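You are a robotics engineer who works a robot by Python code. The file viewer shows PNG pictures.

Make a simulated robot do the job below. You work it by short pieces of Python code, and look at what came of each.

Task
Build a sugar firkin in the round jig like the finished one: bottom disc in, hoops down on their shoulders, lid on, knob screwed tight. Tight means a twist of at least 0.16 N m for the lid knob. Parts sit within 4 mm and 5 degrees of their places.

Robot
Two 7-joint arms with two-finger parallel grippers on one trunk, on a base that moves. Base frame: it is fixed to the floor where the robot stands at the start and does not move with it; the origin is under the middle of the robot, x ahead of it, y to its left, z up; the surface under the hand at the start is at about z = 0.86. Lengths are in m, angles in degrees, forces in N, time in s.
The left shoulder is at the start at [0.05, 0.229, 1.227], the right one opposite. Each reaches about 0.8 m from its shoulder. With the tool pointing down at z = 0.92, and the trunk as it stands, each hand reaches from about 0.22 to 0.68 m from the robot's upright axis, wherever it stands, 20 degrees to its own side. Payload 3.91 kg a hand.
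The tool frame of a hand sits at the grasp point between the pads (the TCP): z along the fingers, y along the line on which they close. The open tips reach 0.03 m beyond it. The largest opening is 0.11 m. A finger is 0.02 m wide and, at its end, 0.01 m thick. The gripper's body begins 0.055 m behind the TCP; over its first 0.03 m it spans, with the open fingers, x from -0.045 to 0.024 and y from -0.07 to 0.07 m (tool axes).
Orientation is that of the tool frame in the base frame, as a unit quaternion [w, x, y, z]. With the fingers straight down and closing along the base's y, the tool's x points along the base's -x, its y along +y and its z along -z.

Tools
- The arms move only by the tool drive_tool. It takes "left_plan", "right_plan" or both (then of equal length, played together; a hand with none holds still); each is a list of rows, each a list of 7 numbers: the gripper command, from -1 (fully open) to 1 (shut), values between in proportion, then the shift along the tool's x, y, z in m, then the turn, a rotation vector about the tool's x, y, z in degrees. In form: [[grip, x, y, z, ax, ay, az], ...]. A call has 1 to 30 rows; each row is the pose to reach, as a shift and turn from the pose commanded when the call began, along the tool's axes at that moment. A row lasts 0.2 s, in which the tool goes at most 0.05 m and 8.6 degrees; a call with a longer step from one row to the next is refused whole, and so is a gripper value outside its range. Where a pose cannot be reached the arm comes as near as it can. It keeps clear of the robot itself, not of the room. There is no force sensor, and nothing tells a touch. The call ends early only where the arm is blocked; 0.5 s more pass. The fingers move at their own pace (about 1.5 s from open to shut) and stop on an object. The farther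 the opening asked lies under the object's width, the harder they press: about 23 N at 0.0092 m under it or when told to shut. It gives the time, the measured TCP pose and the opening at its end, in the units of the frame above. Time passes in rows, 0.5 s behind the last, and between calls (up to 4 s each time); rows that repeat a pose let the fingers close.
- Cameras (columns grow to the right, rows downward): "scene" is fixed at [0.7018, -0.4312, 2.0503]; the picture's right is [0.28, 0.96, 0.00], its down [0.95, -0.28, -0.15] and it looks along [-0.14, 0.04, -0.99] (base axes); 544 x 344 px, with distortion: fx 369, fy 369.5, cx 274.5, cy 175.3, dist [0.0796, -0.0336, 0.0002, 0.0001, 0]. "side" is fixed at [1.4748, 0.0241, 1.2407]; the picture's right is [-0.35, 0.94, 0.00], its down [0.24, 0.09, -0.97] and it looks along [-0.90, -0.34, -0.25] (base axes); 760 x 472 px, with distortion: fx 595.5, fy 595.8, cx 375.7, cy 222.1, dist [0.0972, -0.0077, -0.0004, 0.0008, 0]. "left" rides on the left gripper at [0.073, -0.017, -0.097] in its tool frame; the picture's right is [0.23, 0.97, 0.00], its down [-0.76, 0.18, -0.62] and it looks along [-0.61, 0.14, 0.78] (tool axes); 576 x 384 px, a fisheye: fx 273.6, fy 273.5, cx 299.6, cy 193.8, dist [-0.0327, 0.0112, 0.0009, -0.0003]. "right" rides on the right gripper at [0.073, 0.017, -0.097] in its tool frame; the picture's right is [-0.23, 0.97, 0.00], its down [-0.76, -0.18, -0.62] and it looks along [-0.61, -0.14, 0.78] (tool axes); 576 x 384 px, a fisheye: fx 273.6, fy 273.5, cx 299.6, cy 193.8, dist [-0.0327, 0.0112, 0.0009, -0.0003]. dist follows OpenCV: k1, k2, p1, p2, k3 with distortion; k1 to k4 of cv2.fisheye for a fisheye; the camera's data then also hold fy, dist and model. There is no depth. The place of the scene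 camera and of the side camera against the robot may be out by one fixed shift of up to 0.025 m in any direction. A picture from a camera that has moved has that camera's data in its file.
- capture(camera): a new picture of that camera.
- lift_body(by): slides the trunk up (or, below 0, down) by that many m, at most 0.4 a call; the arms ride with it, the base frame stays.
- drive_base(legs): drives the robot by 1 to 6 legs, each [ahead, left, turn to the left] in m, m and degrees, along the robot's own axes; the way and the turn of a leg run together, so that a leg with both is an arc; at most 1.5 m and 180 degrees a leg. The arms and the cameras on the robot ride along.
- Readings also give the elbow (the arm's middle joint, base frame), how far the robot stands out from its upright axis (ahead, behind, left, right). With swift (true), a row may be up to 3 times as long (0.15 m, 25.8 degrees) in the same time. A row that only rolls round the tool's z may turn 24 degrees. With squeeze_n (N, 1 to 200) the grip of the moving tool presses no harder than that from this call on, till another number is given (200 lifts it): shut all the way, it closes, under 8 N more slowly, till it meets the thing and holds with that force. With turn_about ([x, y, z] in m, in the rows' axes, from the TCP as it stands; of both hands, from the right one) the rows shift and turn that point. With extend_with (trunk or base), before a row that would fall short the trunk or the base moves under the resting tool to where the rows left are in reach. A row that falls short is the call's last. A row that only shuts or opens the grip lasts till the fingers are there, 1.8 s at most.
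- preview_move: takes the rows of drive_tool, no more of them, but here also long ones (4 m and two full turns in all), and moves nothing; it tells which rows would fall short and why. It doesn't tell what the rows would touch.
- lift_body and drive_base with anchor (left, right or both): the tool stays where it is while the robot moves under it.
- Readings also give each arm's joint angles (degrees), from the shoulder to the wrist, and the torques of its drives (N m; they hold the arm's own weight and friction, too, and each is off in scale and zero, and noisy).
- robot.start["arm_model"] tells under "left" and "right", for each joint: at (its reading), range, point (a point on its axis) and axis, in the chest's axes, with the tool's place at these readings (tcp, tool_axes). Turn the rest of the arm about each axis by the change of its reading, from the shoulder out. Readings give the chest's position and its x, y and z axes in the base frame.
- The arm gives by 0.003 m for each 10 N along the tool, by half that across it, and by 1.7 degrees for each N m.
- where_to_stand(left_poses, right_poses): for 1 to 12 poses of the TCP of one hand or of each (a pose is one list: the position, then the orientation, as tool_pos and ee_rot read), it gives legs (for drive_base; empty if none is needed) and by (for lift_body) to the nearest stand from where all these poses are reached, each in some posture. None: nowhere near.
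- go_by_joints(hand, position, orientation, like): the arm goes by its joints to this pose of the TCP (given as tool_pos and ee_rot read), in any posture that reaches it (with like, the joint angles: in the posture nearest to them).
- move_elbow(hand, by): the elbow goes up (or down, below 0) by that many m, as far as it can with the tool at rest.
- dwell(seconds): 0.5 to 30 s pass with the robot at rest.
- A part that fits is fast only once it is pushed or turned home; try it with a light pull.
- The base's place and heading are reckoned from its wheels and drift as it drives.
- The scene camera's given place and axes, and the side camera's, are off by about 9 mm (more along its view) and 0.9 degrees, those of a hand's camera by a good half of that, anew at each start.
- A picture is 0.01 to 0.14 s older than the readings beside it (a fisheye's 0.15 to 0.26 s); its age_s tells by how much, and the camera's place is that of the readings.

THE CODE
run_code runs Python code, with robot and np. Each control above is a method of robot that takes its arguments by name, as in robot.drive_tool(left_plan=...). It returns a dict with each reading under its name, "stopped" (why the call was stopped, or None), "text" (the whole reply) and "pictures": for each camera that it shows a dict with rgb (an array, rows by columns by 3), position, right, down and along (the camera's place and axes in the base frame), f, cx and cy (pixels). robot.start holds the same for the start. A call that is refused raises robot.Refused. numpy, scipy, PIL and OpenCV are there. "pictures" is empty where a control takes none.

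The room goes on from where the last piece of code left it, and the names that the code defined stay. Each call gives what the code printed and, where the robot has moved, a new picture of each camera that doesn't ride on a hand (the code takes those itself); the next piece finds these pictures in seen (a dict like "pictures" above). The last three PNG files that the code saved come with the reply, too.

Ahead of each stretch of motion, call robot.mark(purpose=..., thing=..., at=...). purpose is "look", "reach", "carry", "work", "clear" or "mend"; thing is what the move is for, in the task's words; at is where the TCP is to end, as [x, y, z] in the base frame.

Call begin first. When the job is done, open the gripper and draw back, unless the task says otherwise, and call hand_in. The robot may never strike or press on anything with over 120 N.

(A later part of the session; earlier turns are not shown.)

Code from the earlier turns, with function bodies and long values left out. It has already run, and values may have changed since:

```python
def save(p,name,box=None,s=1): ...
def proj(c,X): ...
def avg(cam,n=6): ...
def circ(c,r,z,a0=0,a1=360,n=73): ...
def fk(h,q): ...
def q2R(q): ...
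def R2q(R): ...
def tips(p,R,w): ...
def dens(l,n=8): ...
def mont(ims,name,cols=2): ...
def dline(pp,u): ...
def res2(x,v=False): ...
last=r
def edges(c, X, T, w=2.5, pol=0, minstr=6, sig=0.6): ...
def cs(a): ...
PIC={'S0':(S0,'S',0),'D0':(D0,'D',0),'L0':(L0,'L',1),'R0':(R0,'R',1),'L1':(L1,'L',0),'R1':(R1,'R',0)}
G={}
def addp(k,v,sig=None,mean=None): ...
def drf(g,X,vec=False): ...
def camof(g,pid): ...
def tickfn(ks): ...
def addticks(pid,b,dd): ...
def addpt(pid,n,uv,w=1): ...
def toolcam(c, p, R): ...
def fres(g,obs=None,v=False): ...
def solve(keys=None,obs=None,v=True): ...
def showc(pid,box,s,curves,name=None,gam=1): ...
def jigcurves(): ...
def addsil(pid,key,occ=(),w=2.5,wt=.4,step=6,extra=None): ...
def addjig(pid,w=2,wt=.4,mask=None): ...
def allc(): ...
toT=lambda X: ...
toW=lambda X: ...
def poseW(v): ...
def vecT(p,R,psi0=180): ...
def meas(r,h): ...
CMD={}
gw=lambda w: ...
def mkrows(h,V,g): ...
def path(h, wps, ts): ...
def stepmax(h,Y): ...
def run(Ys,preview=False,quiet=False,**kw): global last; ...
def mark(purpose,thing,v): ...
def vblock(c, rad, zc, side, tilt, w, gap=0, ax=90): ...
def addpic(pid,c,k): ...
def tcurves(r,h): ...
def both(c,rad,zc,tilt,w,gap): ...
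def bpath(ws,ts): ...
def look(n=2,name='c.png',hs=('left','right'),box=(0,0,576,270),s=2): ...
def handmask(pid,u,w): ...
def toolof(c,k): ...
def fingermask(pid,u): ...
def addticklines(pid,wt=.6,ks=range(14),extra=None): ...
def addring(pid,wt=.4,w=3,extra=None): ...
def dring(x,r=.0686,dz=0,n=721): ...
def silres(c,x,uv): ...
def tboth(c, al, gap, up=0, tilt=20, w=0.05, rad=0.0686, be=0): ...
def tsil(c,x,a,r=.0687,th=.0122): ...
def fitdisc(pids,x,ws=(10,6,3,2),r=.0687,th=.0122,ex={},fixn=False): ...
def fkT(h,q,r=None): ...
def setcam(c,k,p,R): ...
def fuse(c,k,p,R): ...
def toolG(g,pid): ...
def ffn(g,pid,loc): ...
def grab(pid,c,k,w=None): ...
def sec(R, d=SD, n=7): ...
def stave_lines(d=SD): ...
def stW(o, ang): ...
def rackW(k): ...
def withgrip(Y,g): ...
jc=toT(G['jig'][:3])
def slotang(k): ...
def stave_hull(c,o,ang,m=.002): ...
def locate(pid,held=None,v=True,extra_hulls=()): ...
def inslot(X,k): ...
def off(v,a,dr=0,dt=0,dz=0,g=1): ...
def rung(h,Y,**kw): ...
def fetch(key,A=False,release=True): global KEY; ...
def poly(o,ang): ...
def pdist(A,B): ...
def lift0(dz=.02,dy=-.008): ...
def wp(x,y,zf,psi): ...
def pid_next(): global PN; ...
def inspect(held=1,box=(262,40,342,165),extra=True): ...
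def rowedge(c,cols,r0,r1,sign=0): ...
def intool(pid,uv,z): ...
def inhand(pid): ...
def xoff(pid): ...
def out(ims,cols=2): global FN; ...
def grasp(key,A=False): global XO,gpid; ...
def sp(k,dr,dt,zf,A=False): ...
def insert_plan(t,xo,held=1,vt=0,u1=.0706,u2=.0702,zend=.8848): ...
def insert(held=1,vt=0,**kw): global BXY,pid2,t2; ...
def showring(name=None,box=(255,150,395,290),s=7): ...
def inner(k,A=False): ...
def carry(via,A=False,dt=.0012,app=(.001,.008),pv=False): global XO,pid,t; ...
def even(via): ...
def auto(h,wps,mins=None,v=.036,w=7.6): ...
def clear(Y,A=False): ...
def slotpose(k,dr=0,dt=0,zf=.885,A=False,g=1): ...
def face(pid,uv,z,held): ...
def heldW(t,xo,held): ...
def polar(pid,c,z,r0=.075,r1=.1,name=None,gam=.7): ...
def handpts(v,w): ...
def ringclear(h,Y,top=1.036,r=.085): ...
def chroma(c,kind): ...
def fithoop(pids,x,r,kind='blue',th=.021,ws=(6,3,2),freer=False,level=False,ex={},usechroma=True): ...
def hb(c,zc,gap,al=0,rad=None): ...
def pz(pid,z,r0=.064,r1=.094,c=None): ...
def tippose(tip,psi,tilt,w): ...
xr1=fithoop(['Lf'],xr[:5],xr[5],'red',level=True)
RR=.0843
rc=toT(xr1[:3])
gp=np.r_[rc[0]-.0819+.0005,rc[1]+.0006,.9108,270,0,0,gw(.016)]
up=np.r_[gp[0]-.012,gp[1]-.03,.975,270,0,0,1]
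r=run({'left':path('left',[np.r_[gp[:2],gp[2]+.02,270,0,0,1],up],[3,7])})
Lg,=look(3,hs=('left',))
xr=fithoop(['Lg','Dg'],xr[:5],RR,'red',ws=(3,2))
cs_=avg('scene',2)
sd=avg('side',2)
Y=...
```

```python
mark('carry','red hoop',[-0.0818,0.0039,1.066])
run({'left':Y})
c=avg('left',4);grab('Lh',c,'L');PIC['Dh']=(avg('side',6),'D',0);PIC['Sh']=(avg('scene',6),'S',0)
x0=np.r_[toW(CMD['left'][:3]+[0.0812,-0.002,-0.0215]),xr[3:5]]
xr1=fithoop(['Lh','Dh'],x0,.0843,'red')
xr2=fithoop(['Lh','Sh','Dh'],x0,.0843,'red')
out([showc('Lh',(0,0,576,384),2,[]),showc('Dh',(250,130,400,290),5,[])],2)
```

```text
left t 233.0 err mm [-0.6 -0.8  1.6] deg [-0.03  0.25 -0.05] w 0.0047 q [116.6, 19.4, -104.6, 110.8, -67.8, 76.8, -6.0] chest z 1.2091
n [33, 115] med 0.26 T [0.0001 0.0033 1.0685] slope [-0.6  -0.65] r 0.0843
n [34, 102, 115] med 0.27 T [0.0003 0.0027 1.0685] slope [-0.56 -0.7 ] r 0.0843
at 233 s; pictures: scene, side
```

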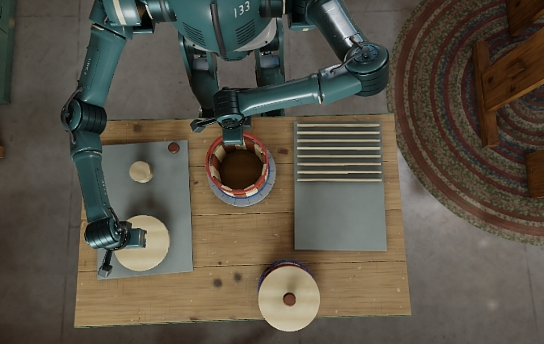

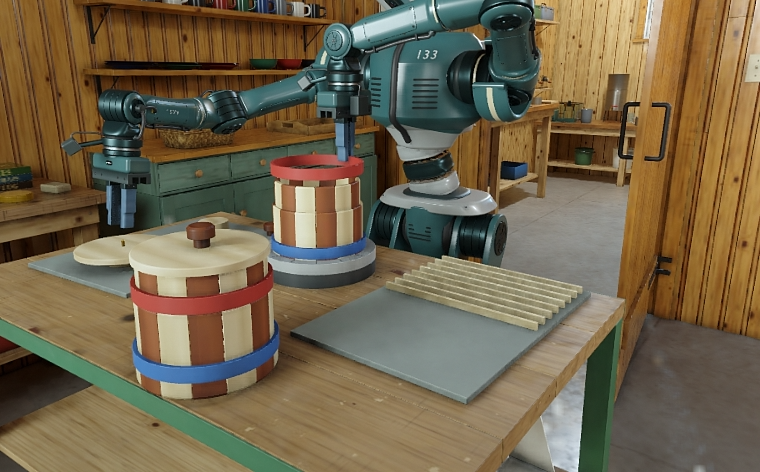

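```python
cw=toW([jc[0],jc[1]+.0004,1.035])
curves=[dring(xr2,.0843),dring(xr2,.0796),dring(xr2,.0796,-.021),circ(cw,.0787,1.033,n=200)]
showc('Lh',(0,0,576,384),3,[],name='a.png')
showc('Lh',(0,0,576,384),3,curves,name='b.png')
out([showc('Dh',(255,135,385,215),7,[]),showc('Dh',(255,135,385,215),7,curves),showc('Sh',(195,120,285,210),10,[]),showc('Sh',(195,120,285,210),10,curves)],2)
```

```text
at 233 s; pictures: a.png, b.png, m27.png
```

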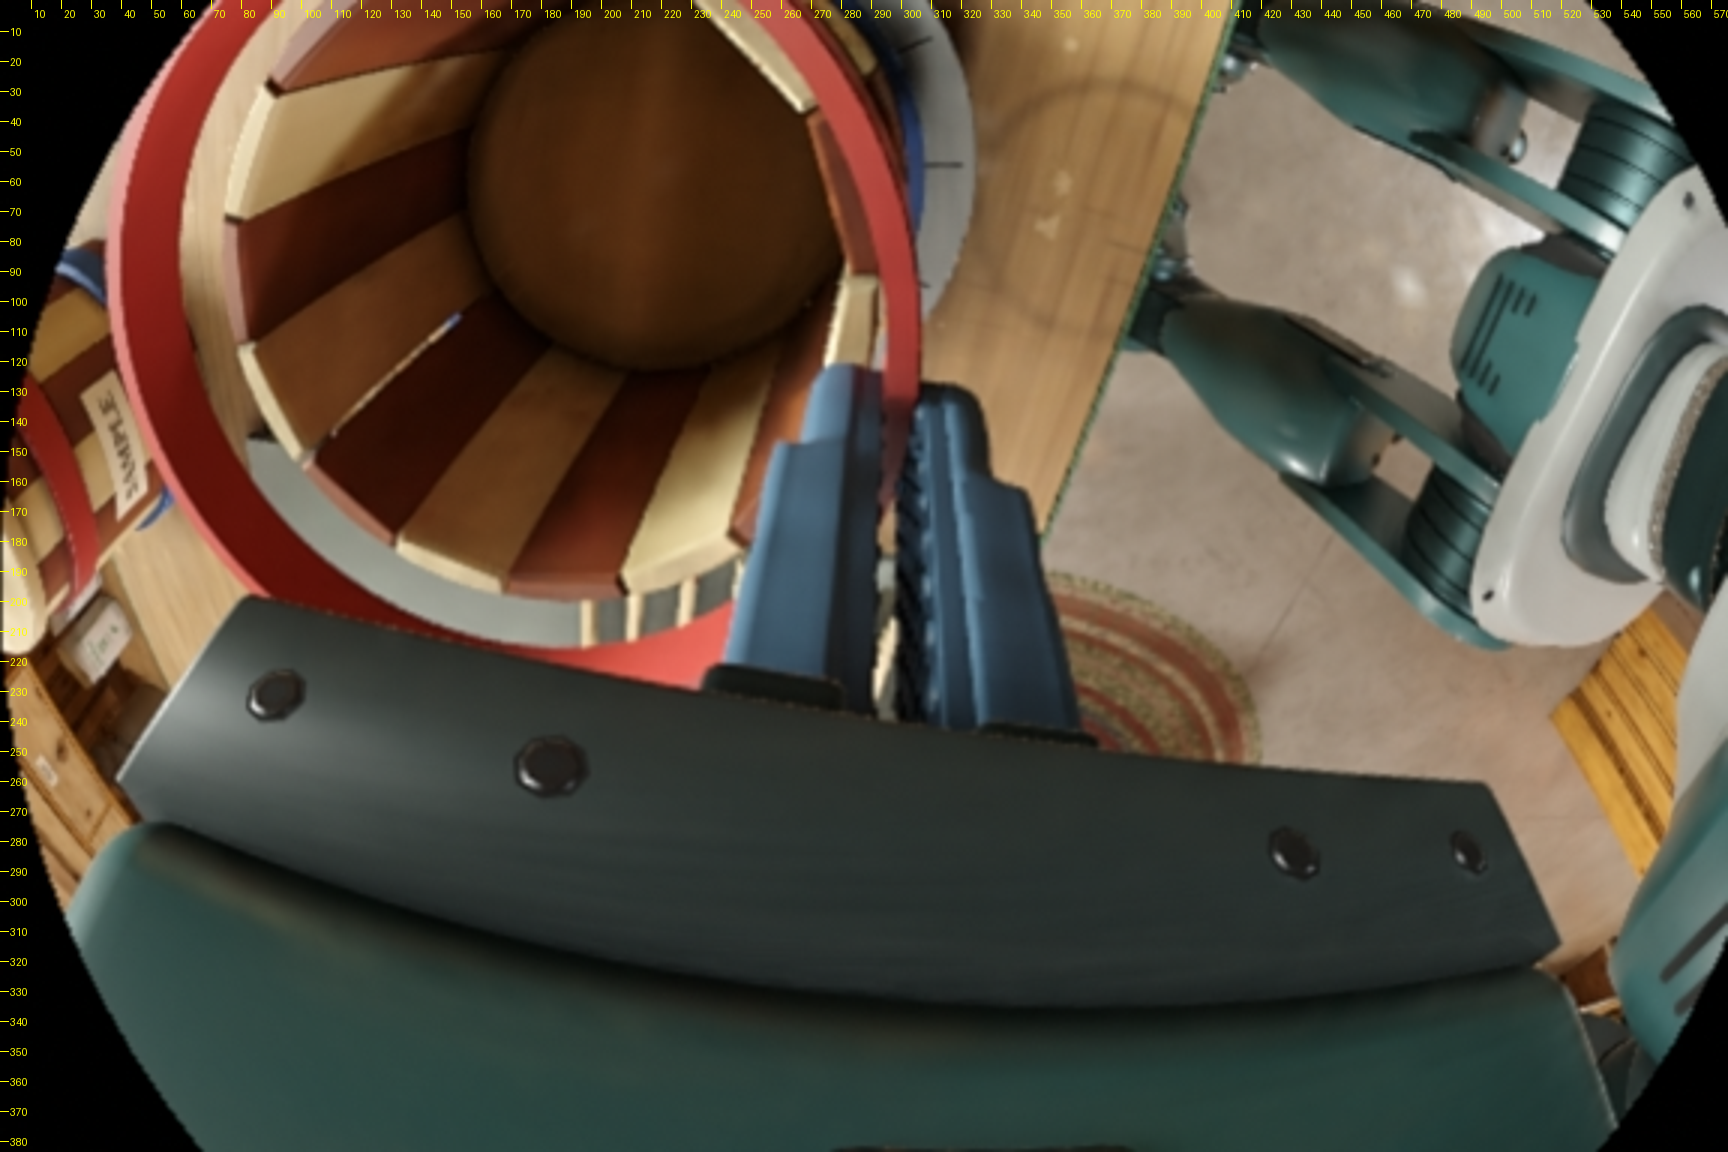

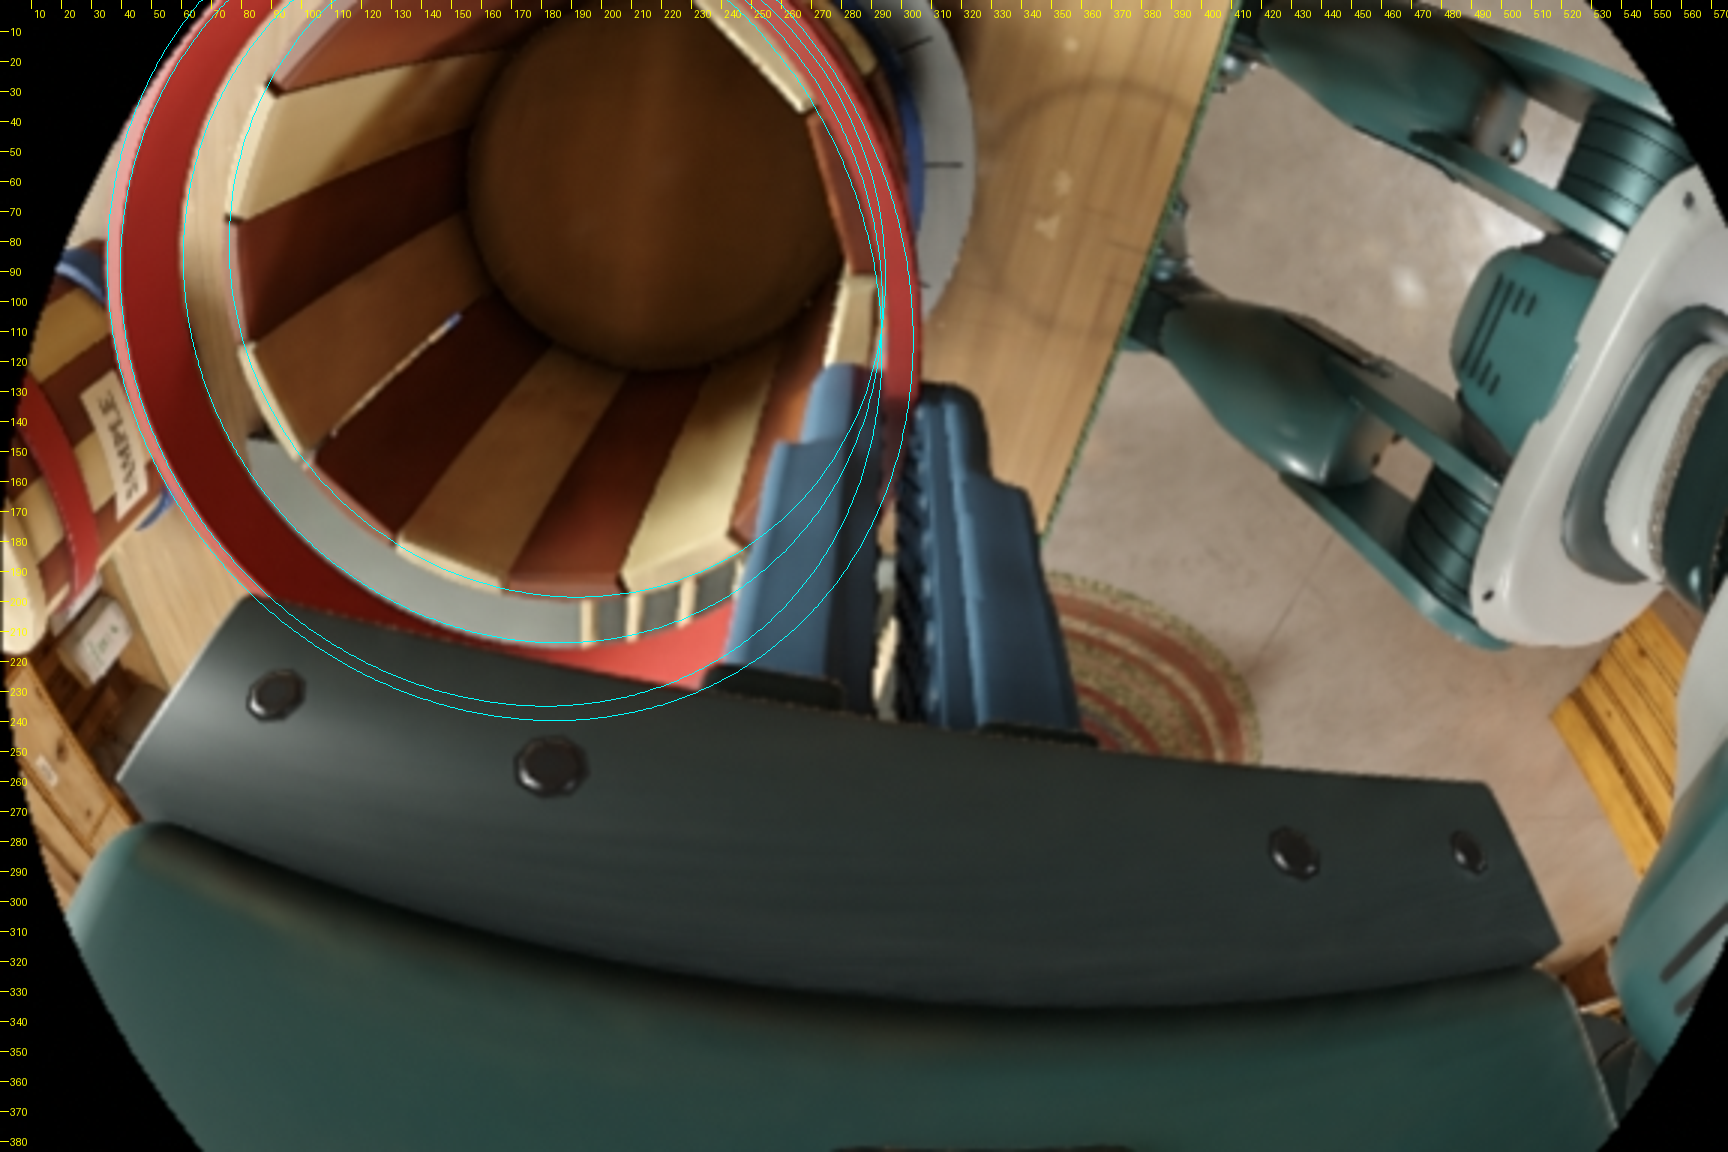

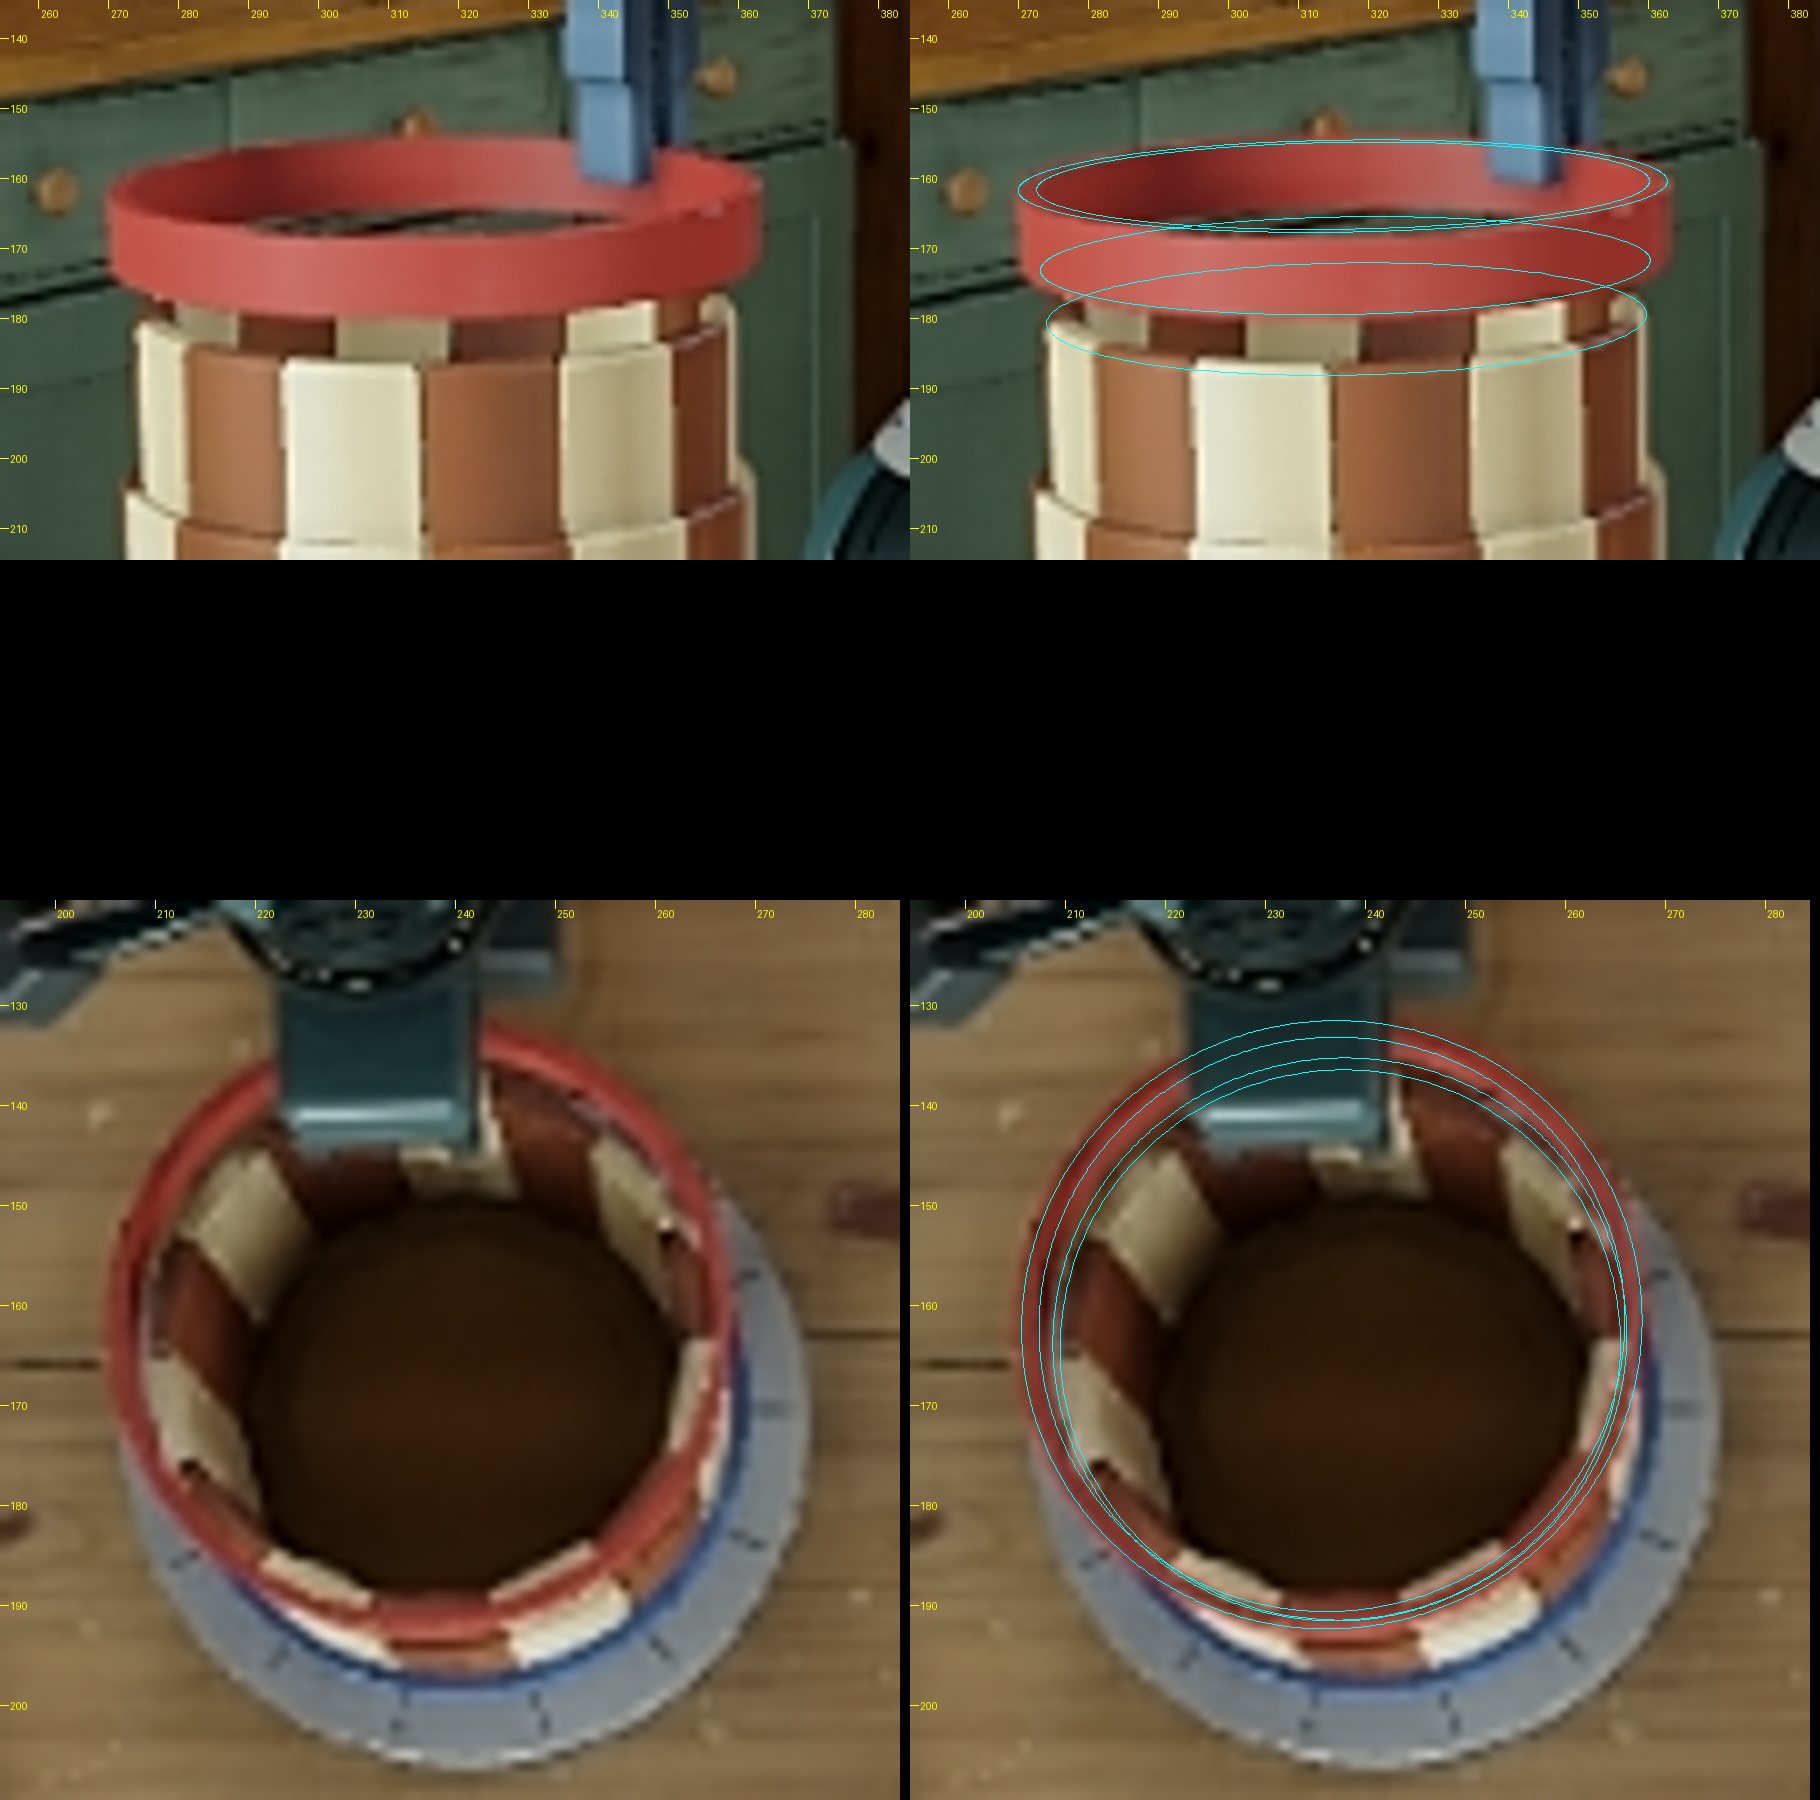

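```python
mark('carry','red hoop',[-0.0818,0.0029,1.0652])
Y=path('left',[[-0.0818,0.0029,1.080,270,.5,0,1],[-0.0818,0.0029,1.0652,270,.5,0,1]],[2,7])
run({'left':Y})
c=avg('left',4);grab('Li',c,'L');PIC['Di']=(avg('side',6),'D',0);PIC['Si']=(avg('scene',6),'S',0)
x0=np.r_[toW(CMD['left'][:3]+[0.082,-0.001,-0.020]),xr[3:5]]
xr2=fithoop(['Li','Si','Di'],x0,.0843,'red')
showc('Li',(0,0,380,250),4,[],name='a.png')
out([showc('Di',(255,135,385,235),7,[]),showc('Si',(195,120,285,210),8,[])],2)
```

```text
left t 234.7 err mm [-0.8 -0.6 -0.8] deg [-0.03  0.18 -0.24] w 0.0047 q [114.2, 19.2, -106.4, 111.6, -70.8, 74.2, -5.1] chest z 1.2091
n [27, 103, 115] med 0.29 T [-0.0001  0.0011  1.0449] slope [-0.2  -0.07] r 0.0843
at 235 s; pictures: scene, side, a.png, m28.png
```

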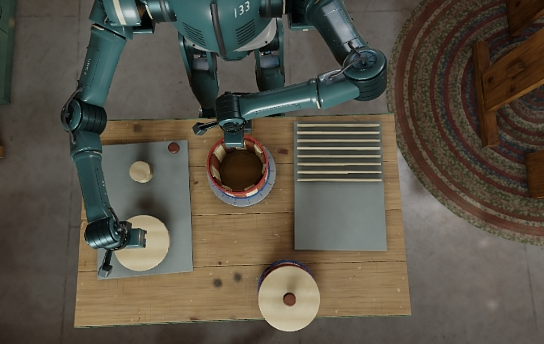

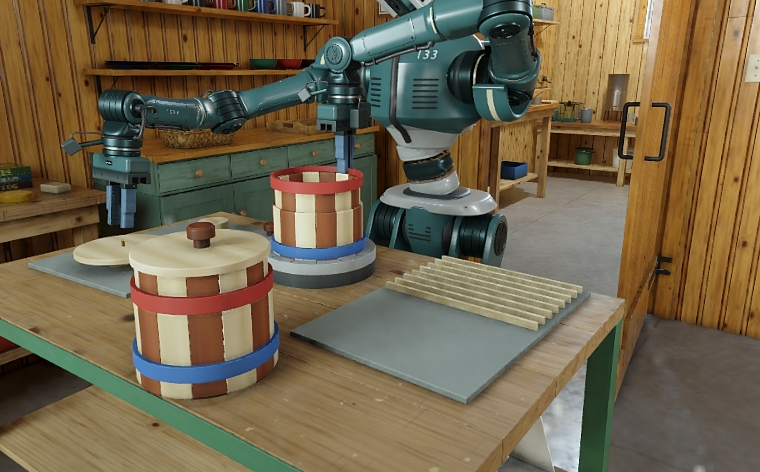

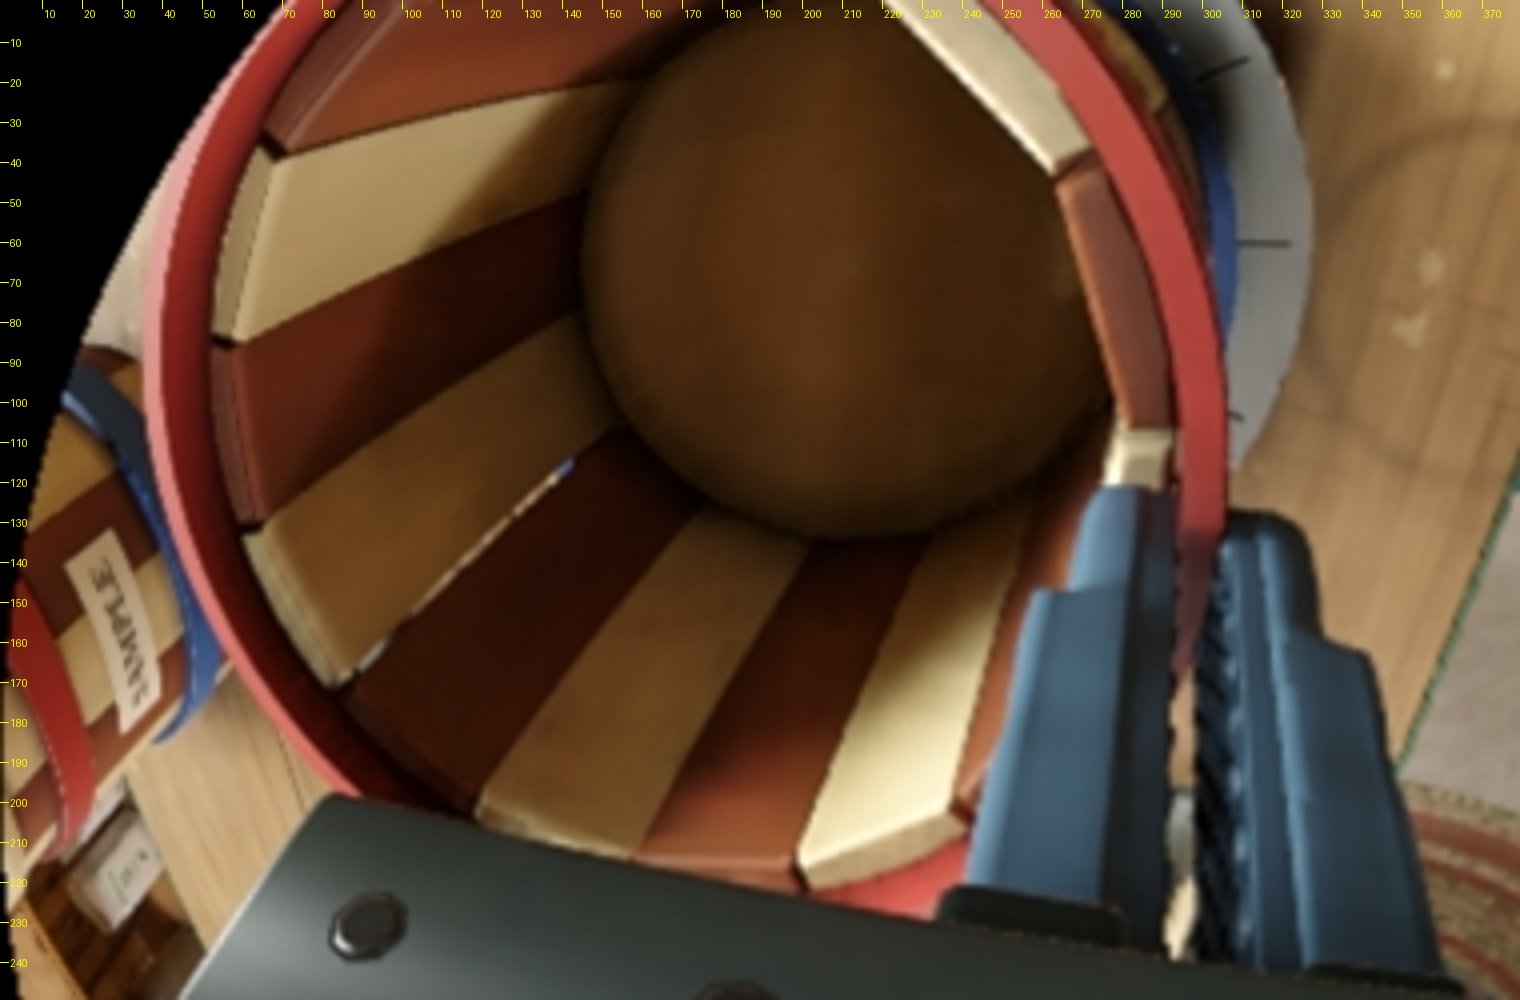

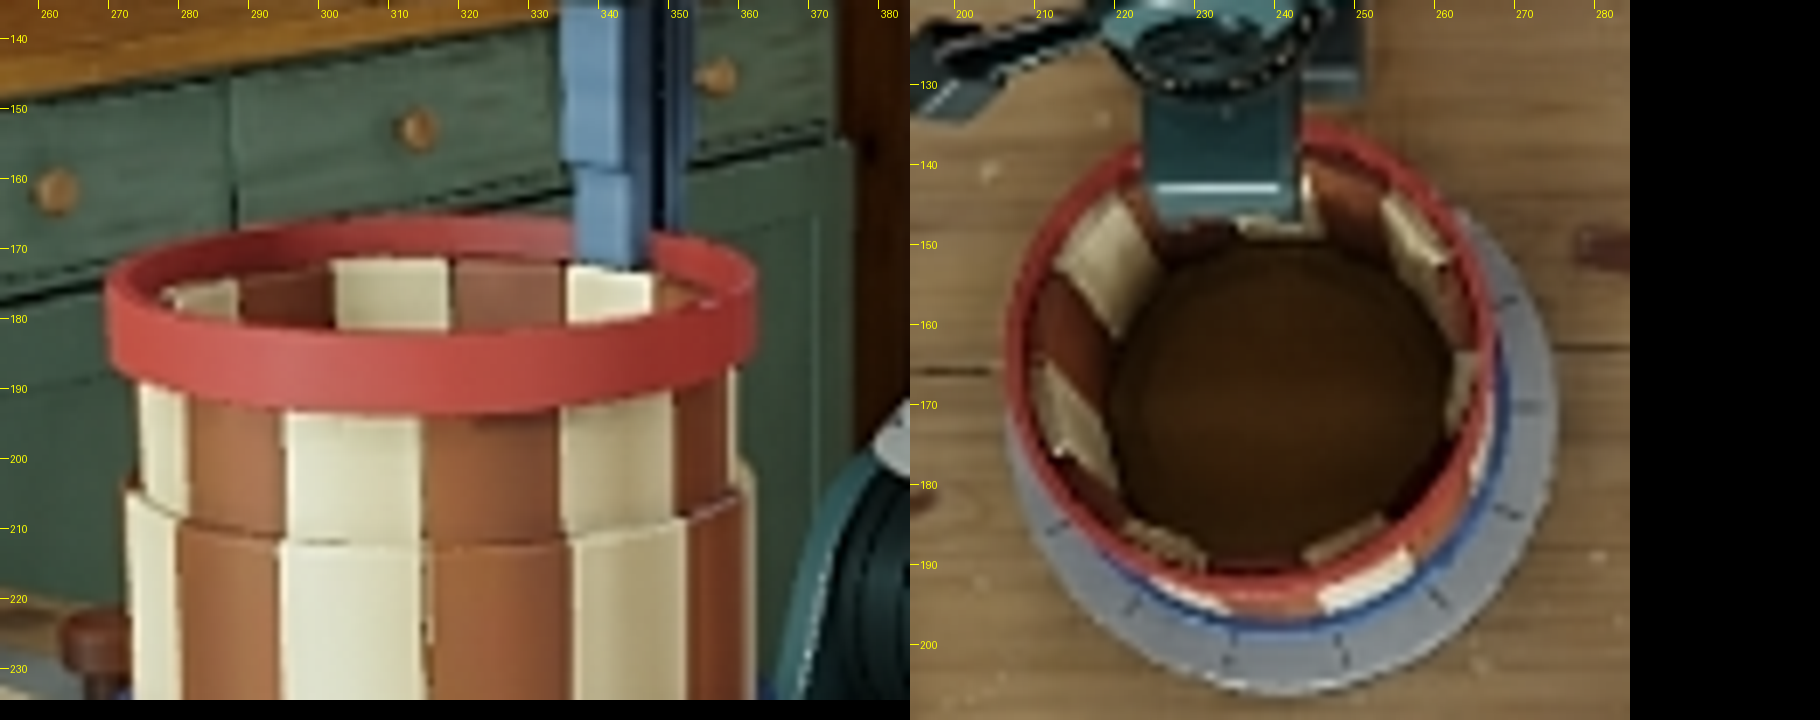

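```python
mark('clear','red hoop',[-0.0818,0.0029,1.075])
v=CMD['left'];g=gw(0.014)
Y=np.array([np.r_[v,g],np.r_[v+[0,0,.002,0,0,0],g],np.r_[v+[0,0,.010,0,0,0],g]])
run({'left':Y})
c=avg('left',4);grab('Lj',c,'L');PIC['Dj']=(avg('side',6),'D',0);PIC['Sj']=(avg('scene',6),'S',0)
showc('Lj',(0,0,380,250),4,[],name='a.png')
out([showc('Dj',(255,135,385,275),7,[]),showc('Sj',(195,120,285,210),8,[])],2)
```

```text
left t 236.0 err mm [ 0.7 -0.9  0.9] deg [-0.03  0.18 -0.24] w 0.0138 q [115.0, 19.5, -105.4, 111.2, -69.6, 75.3, -5.6] chest z 1.2091
at 236 s; pictures: scene, side, a.png, m29.png
```

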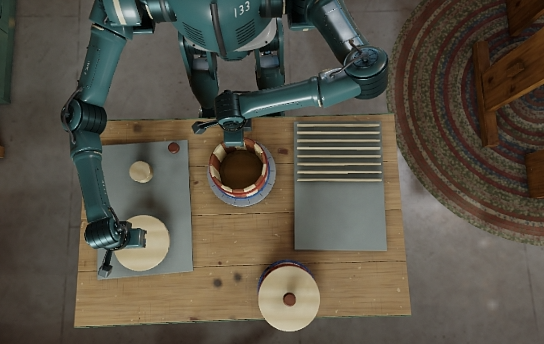

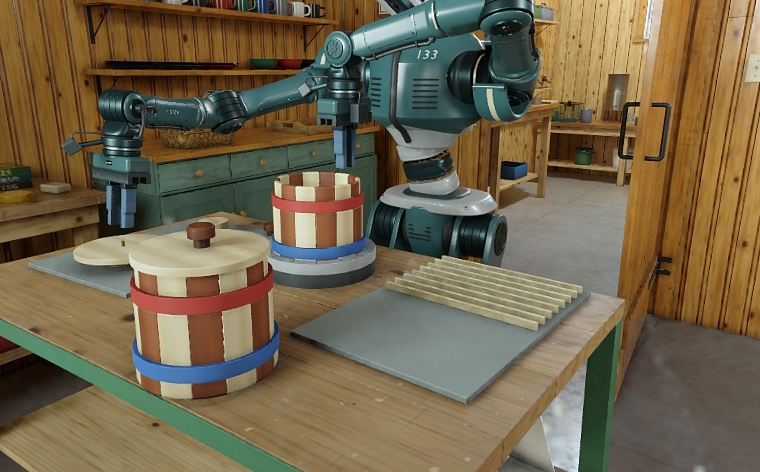

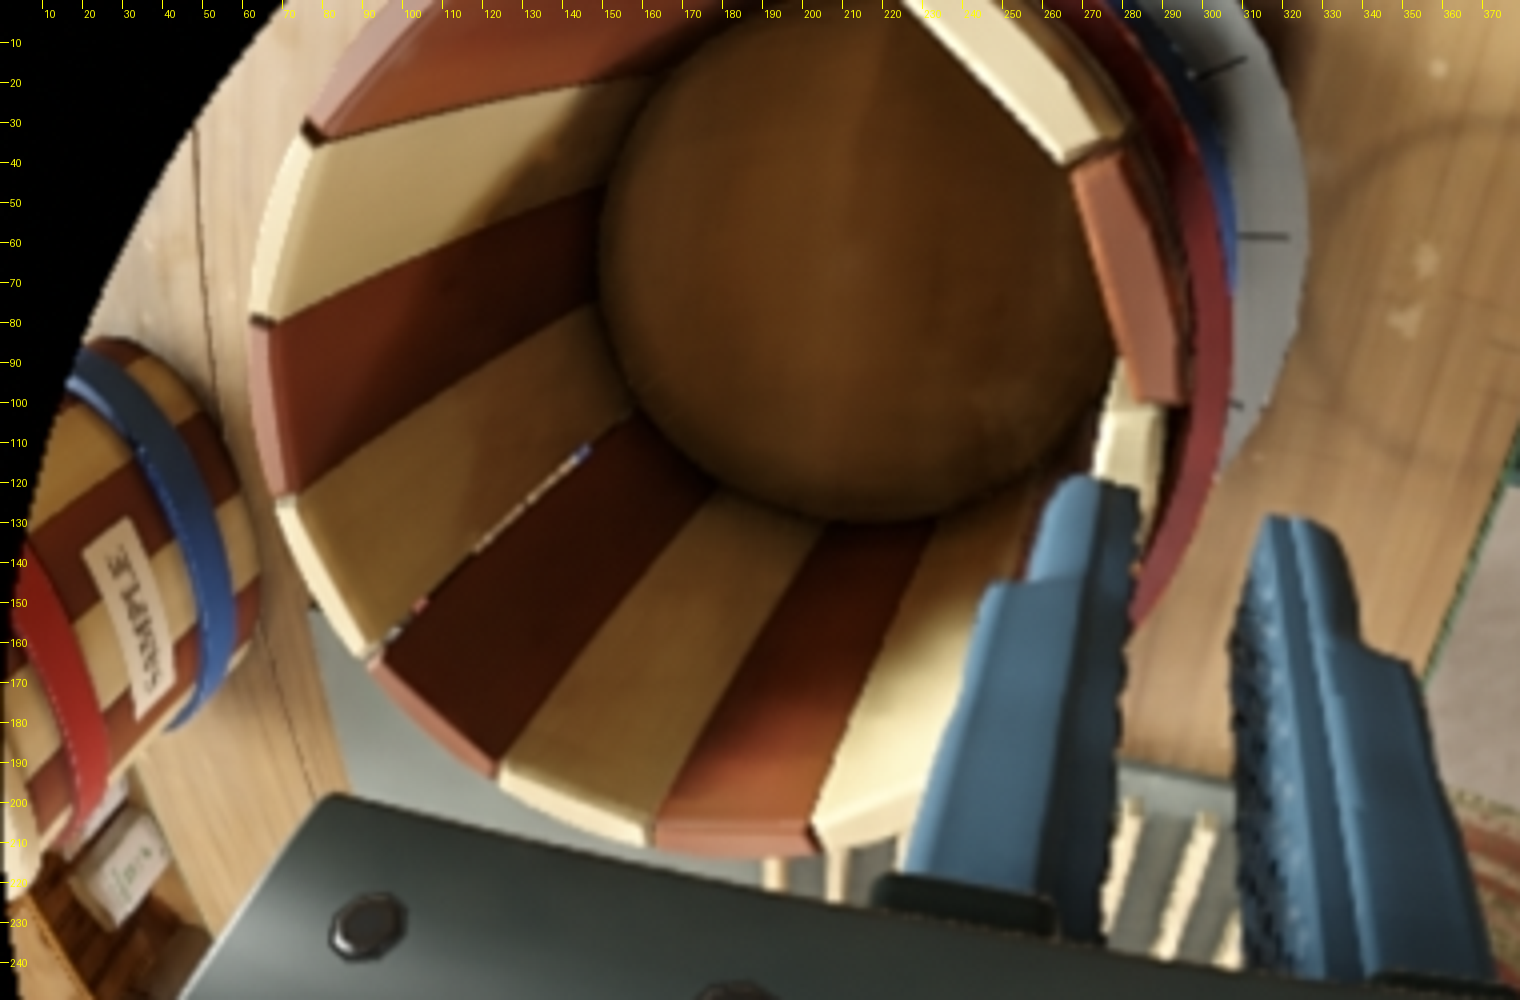

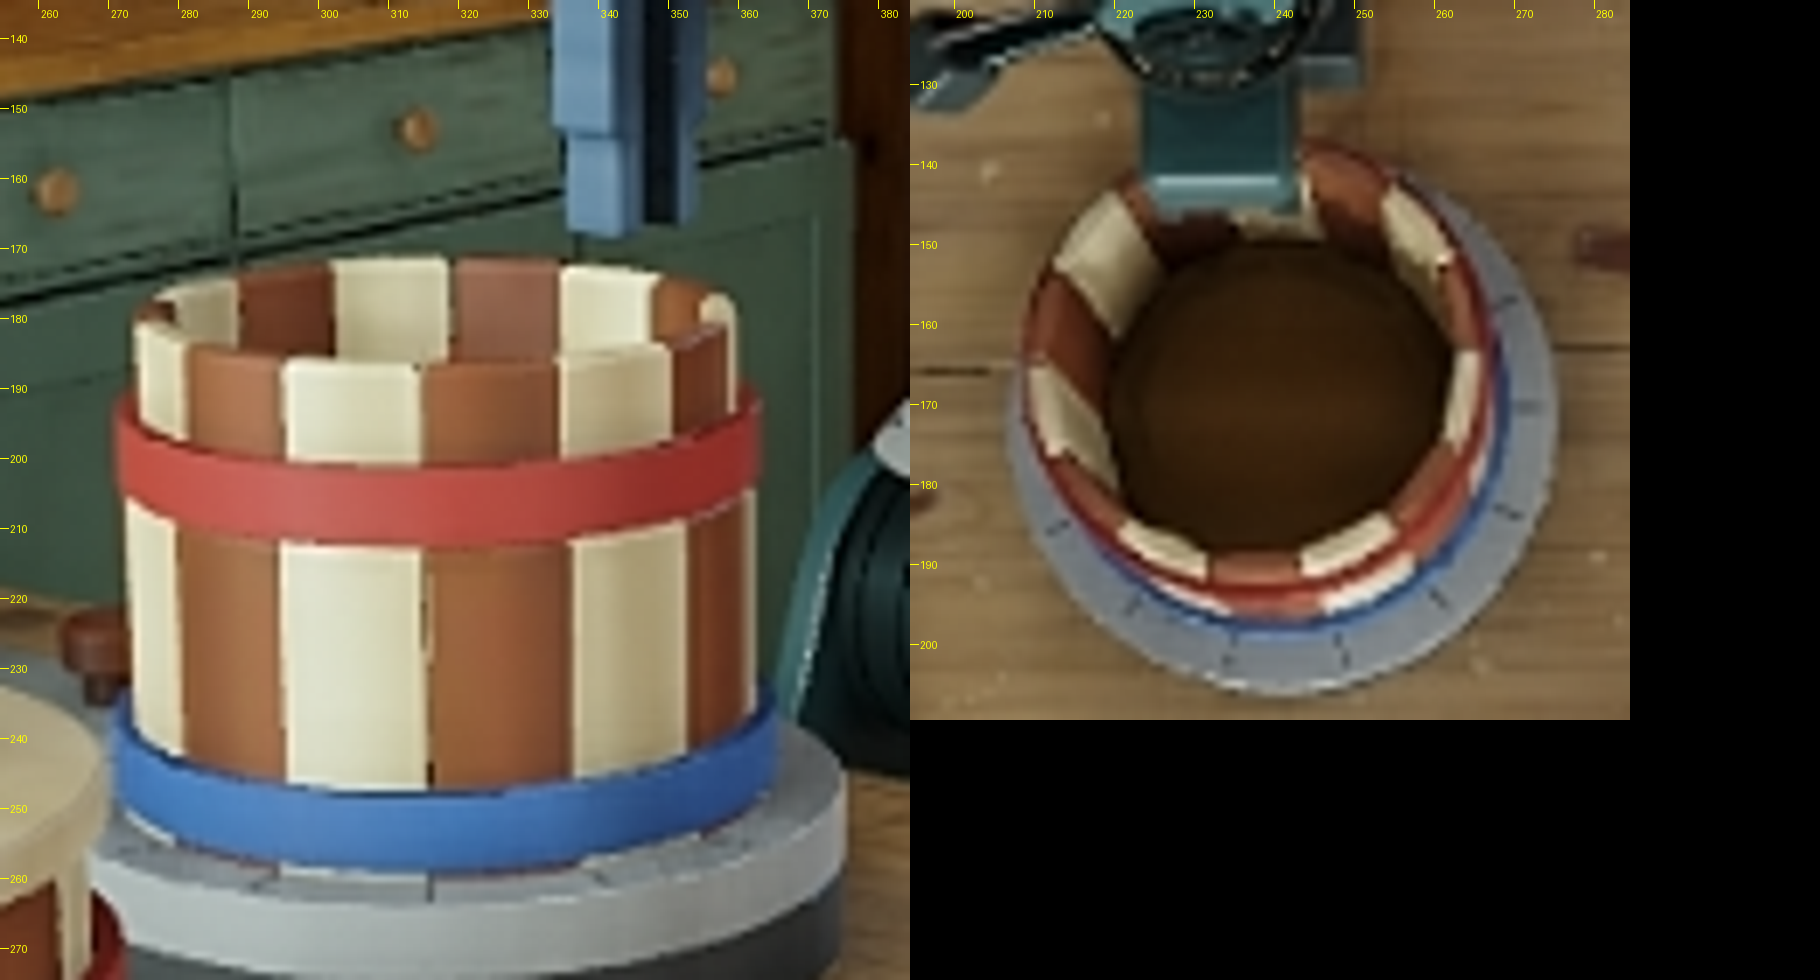

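```python
x0=np.r_[toW([jc[0],jc[1],1.012]),0,0]
xr3=fithoop(['Dj'],x0,.0843,'red',ws=(3,2))
c=avg('right',6);grab('Rg',c,'R')
print(G['lid'],toT(G['lid'][:3]))
L0=toW([0.2084,-0.3055,0.9023])
cur=[circ(L0,.082,.9023,n=200),circ(L0,.0025,.9023),circ(L0,.0025,.9135)]
a=showc('Rg',(100,0,500,260),4,cur,name='a.png')
u=proj(camof(G,'Rg'),L0[None])[0];print(u)
b=(int(u[0])-35,int(u[1])-30,int(u[0])+35,int(u[1])+30)
out([showc('Rg',b,12,[]),showc('Rg',b,12,cur)],2)
cw=toW([jc[0],jc[1],1.035])
p1=polar('Lj',cw,1.035,.06,.09);p2=polar('Sj',cw,1.035,.06,.09)
out([p1,p2],1)
print(last['right_joint angles'],last['left_joint angles'])
```

```text
n [80] med 0.14 T [-0.0092 -0.0063  1.009 ] slope [-0.06  0.22] r 0.0843
[ 0.6017 -0.8228  0.9023  0.0821  0.0118] [ 0.2084 -0.3053  0.9023]
[297.1344 137.1924]
[71.2, 27.4, -55.8, 50.0, -121.3, 89.9, 17.0] [115.0, 19.5, -105.4, 111.2, -69.6, 75.3, -5.6]
at 236 s; pictures: a.png, m30.png, m31.png
```

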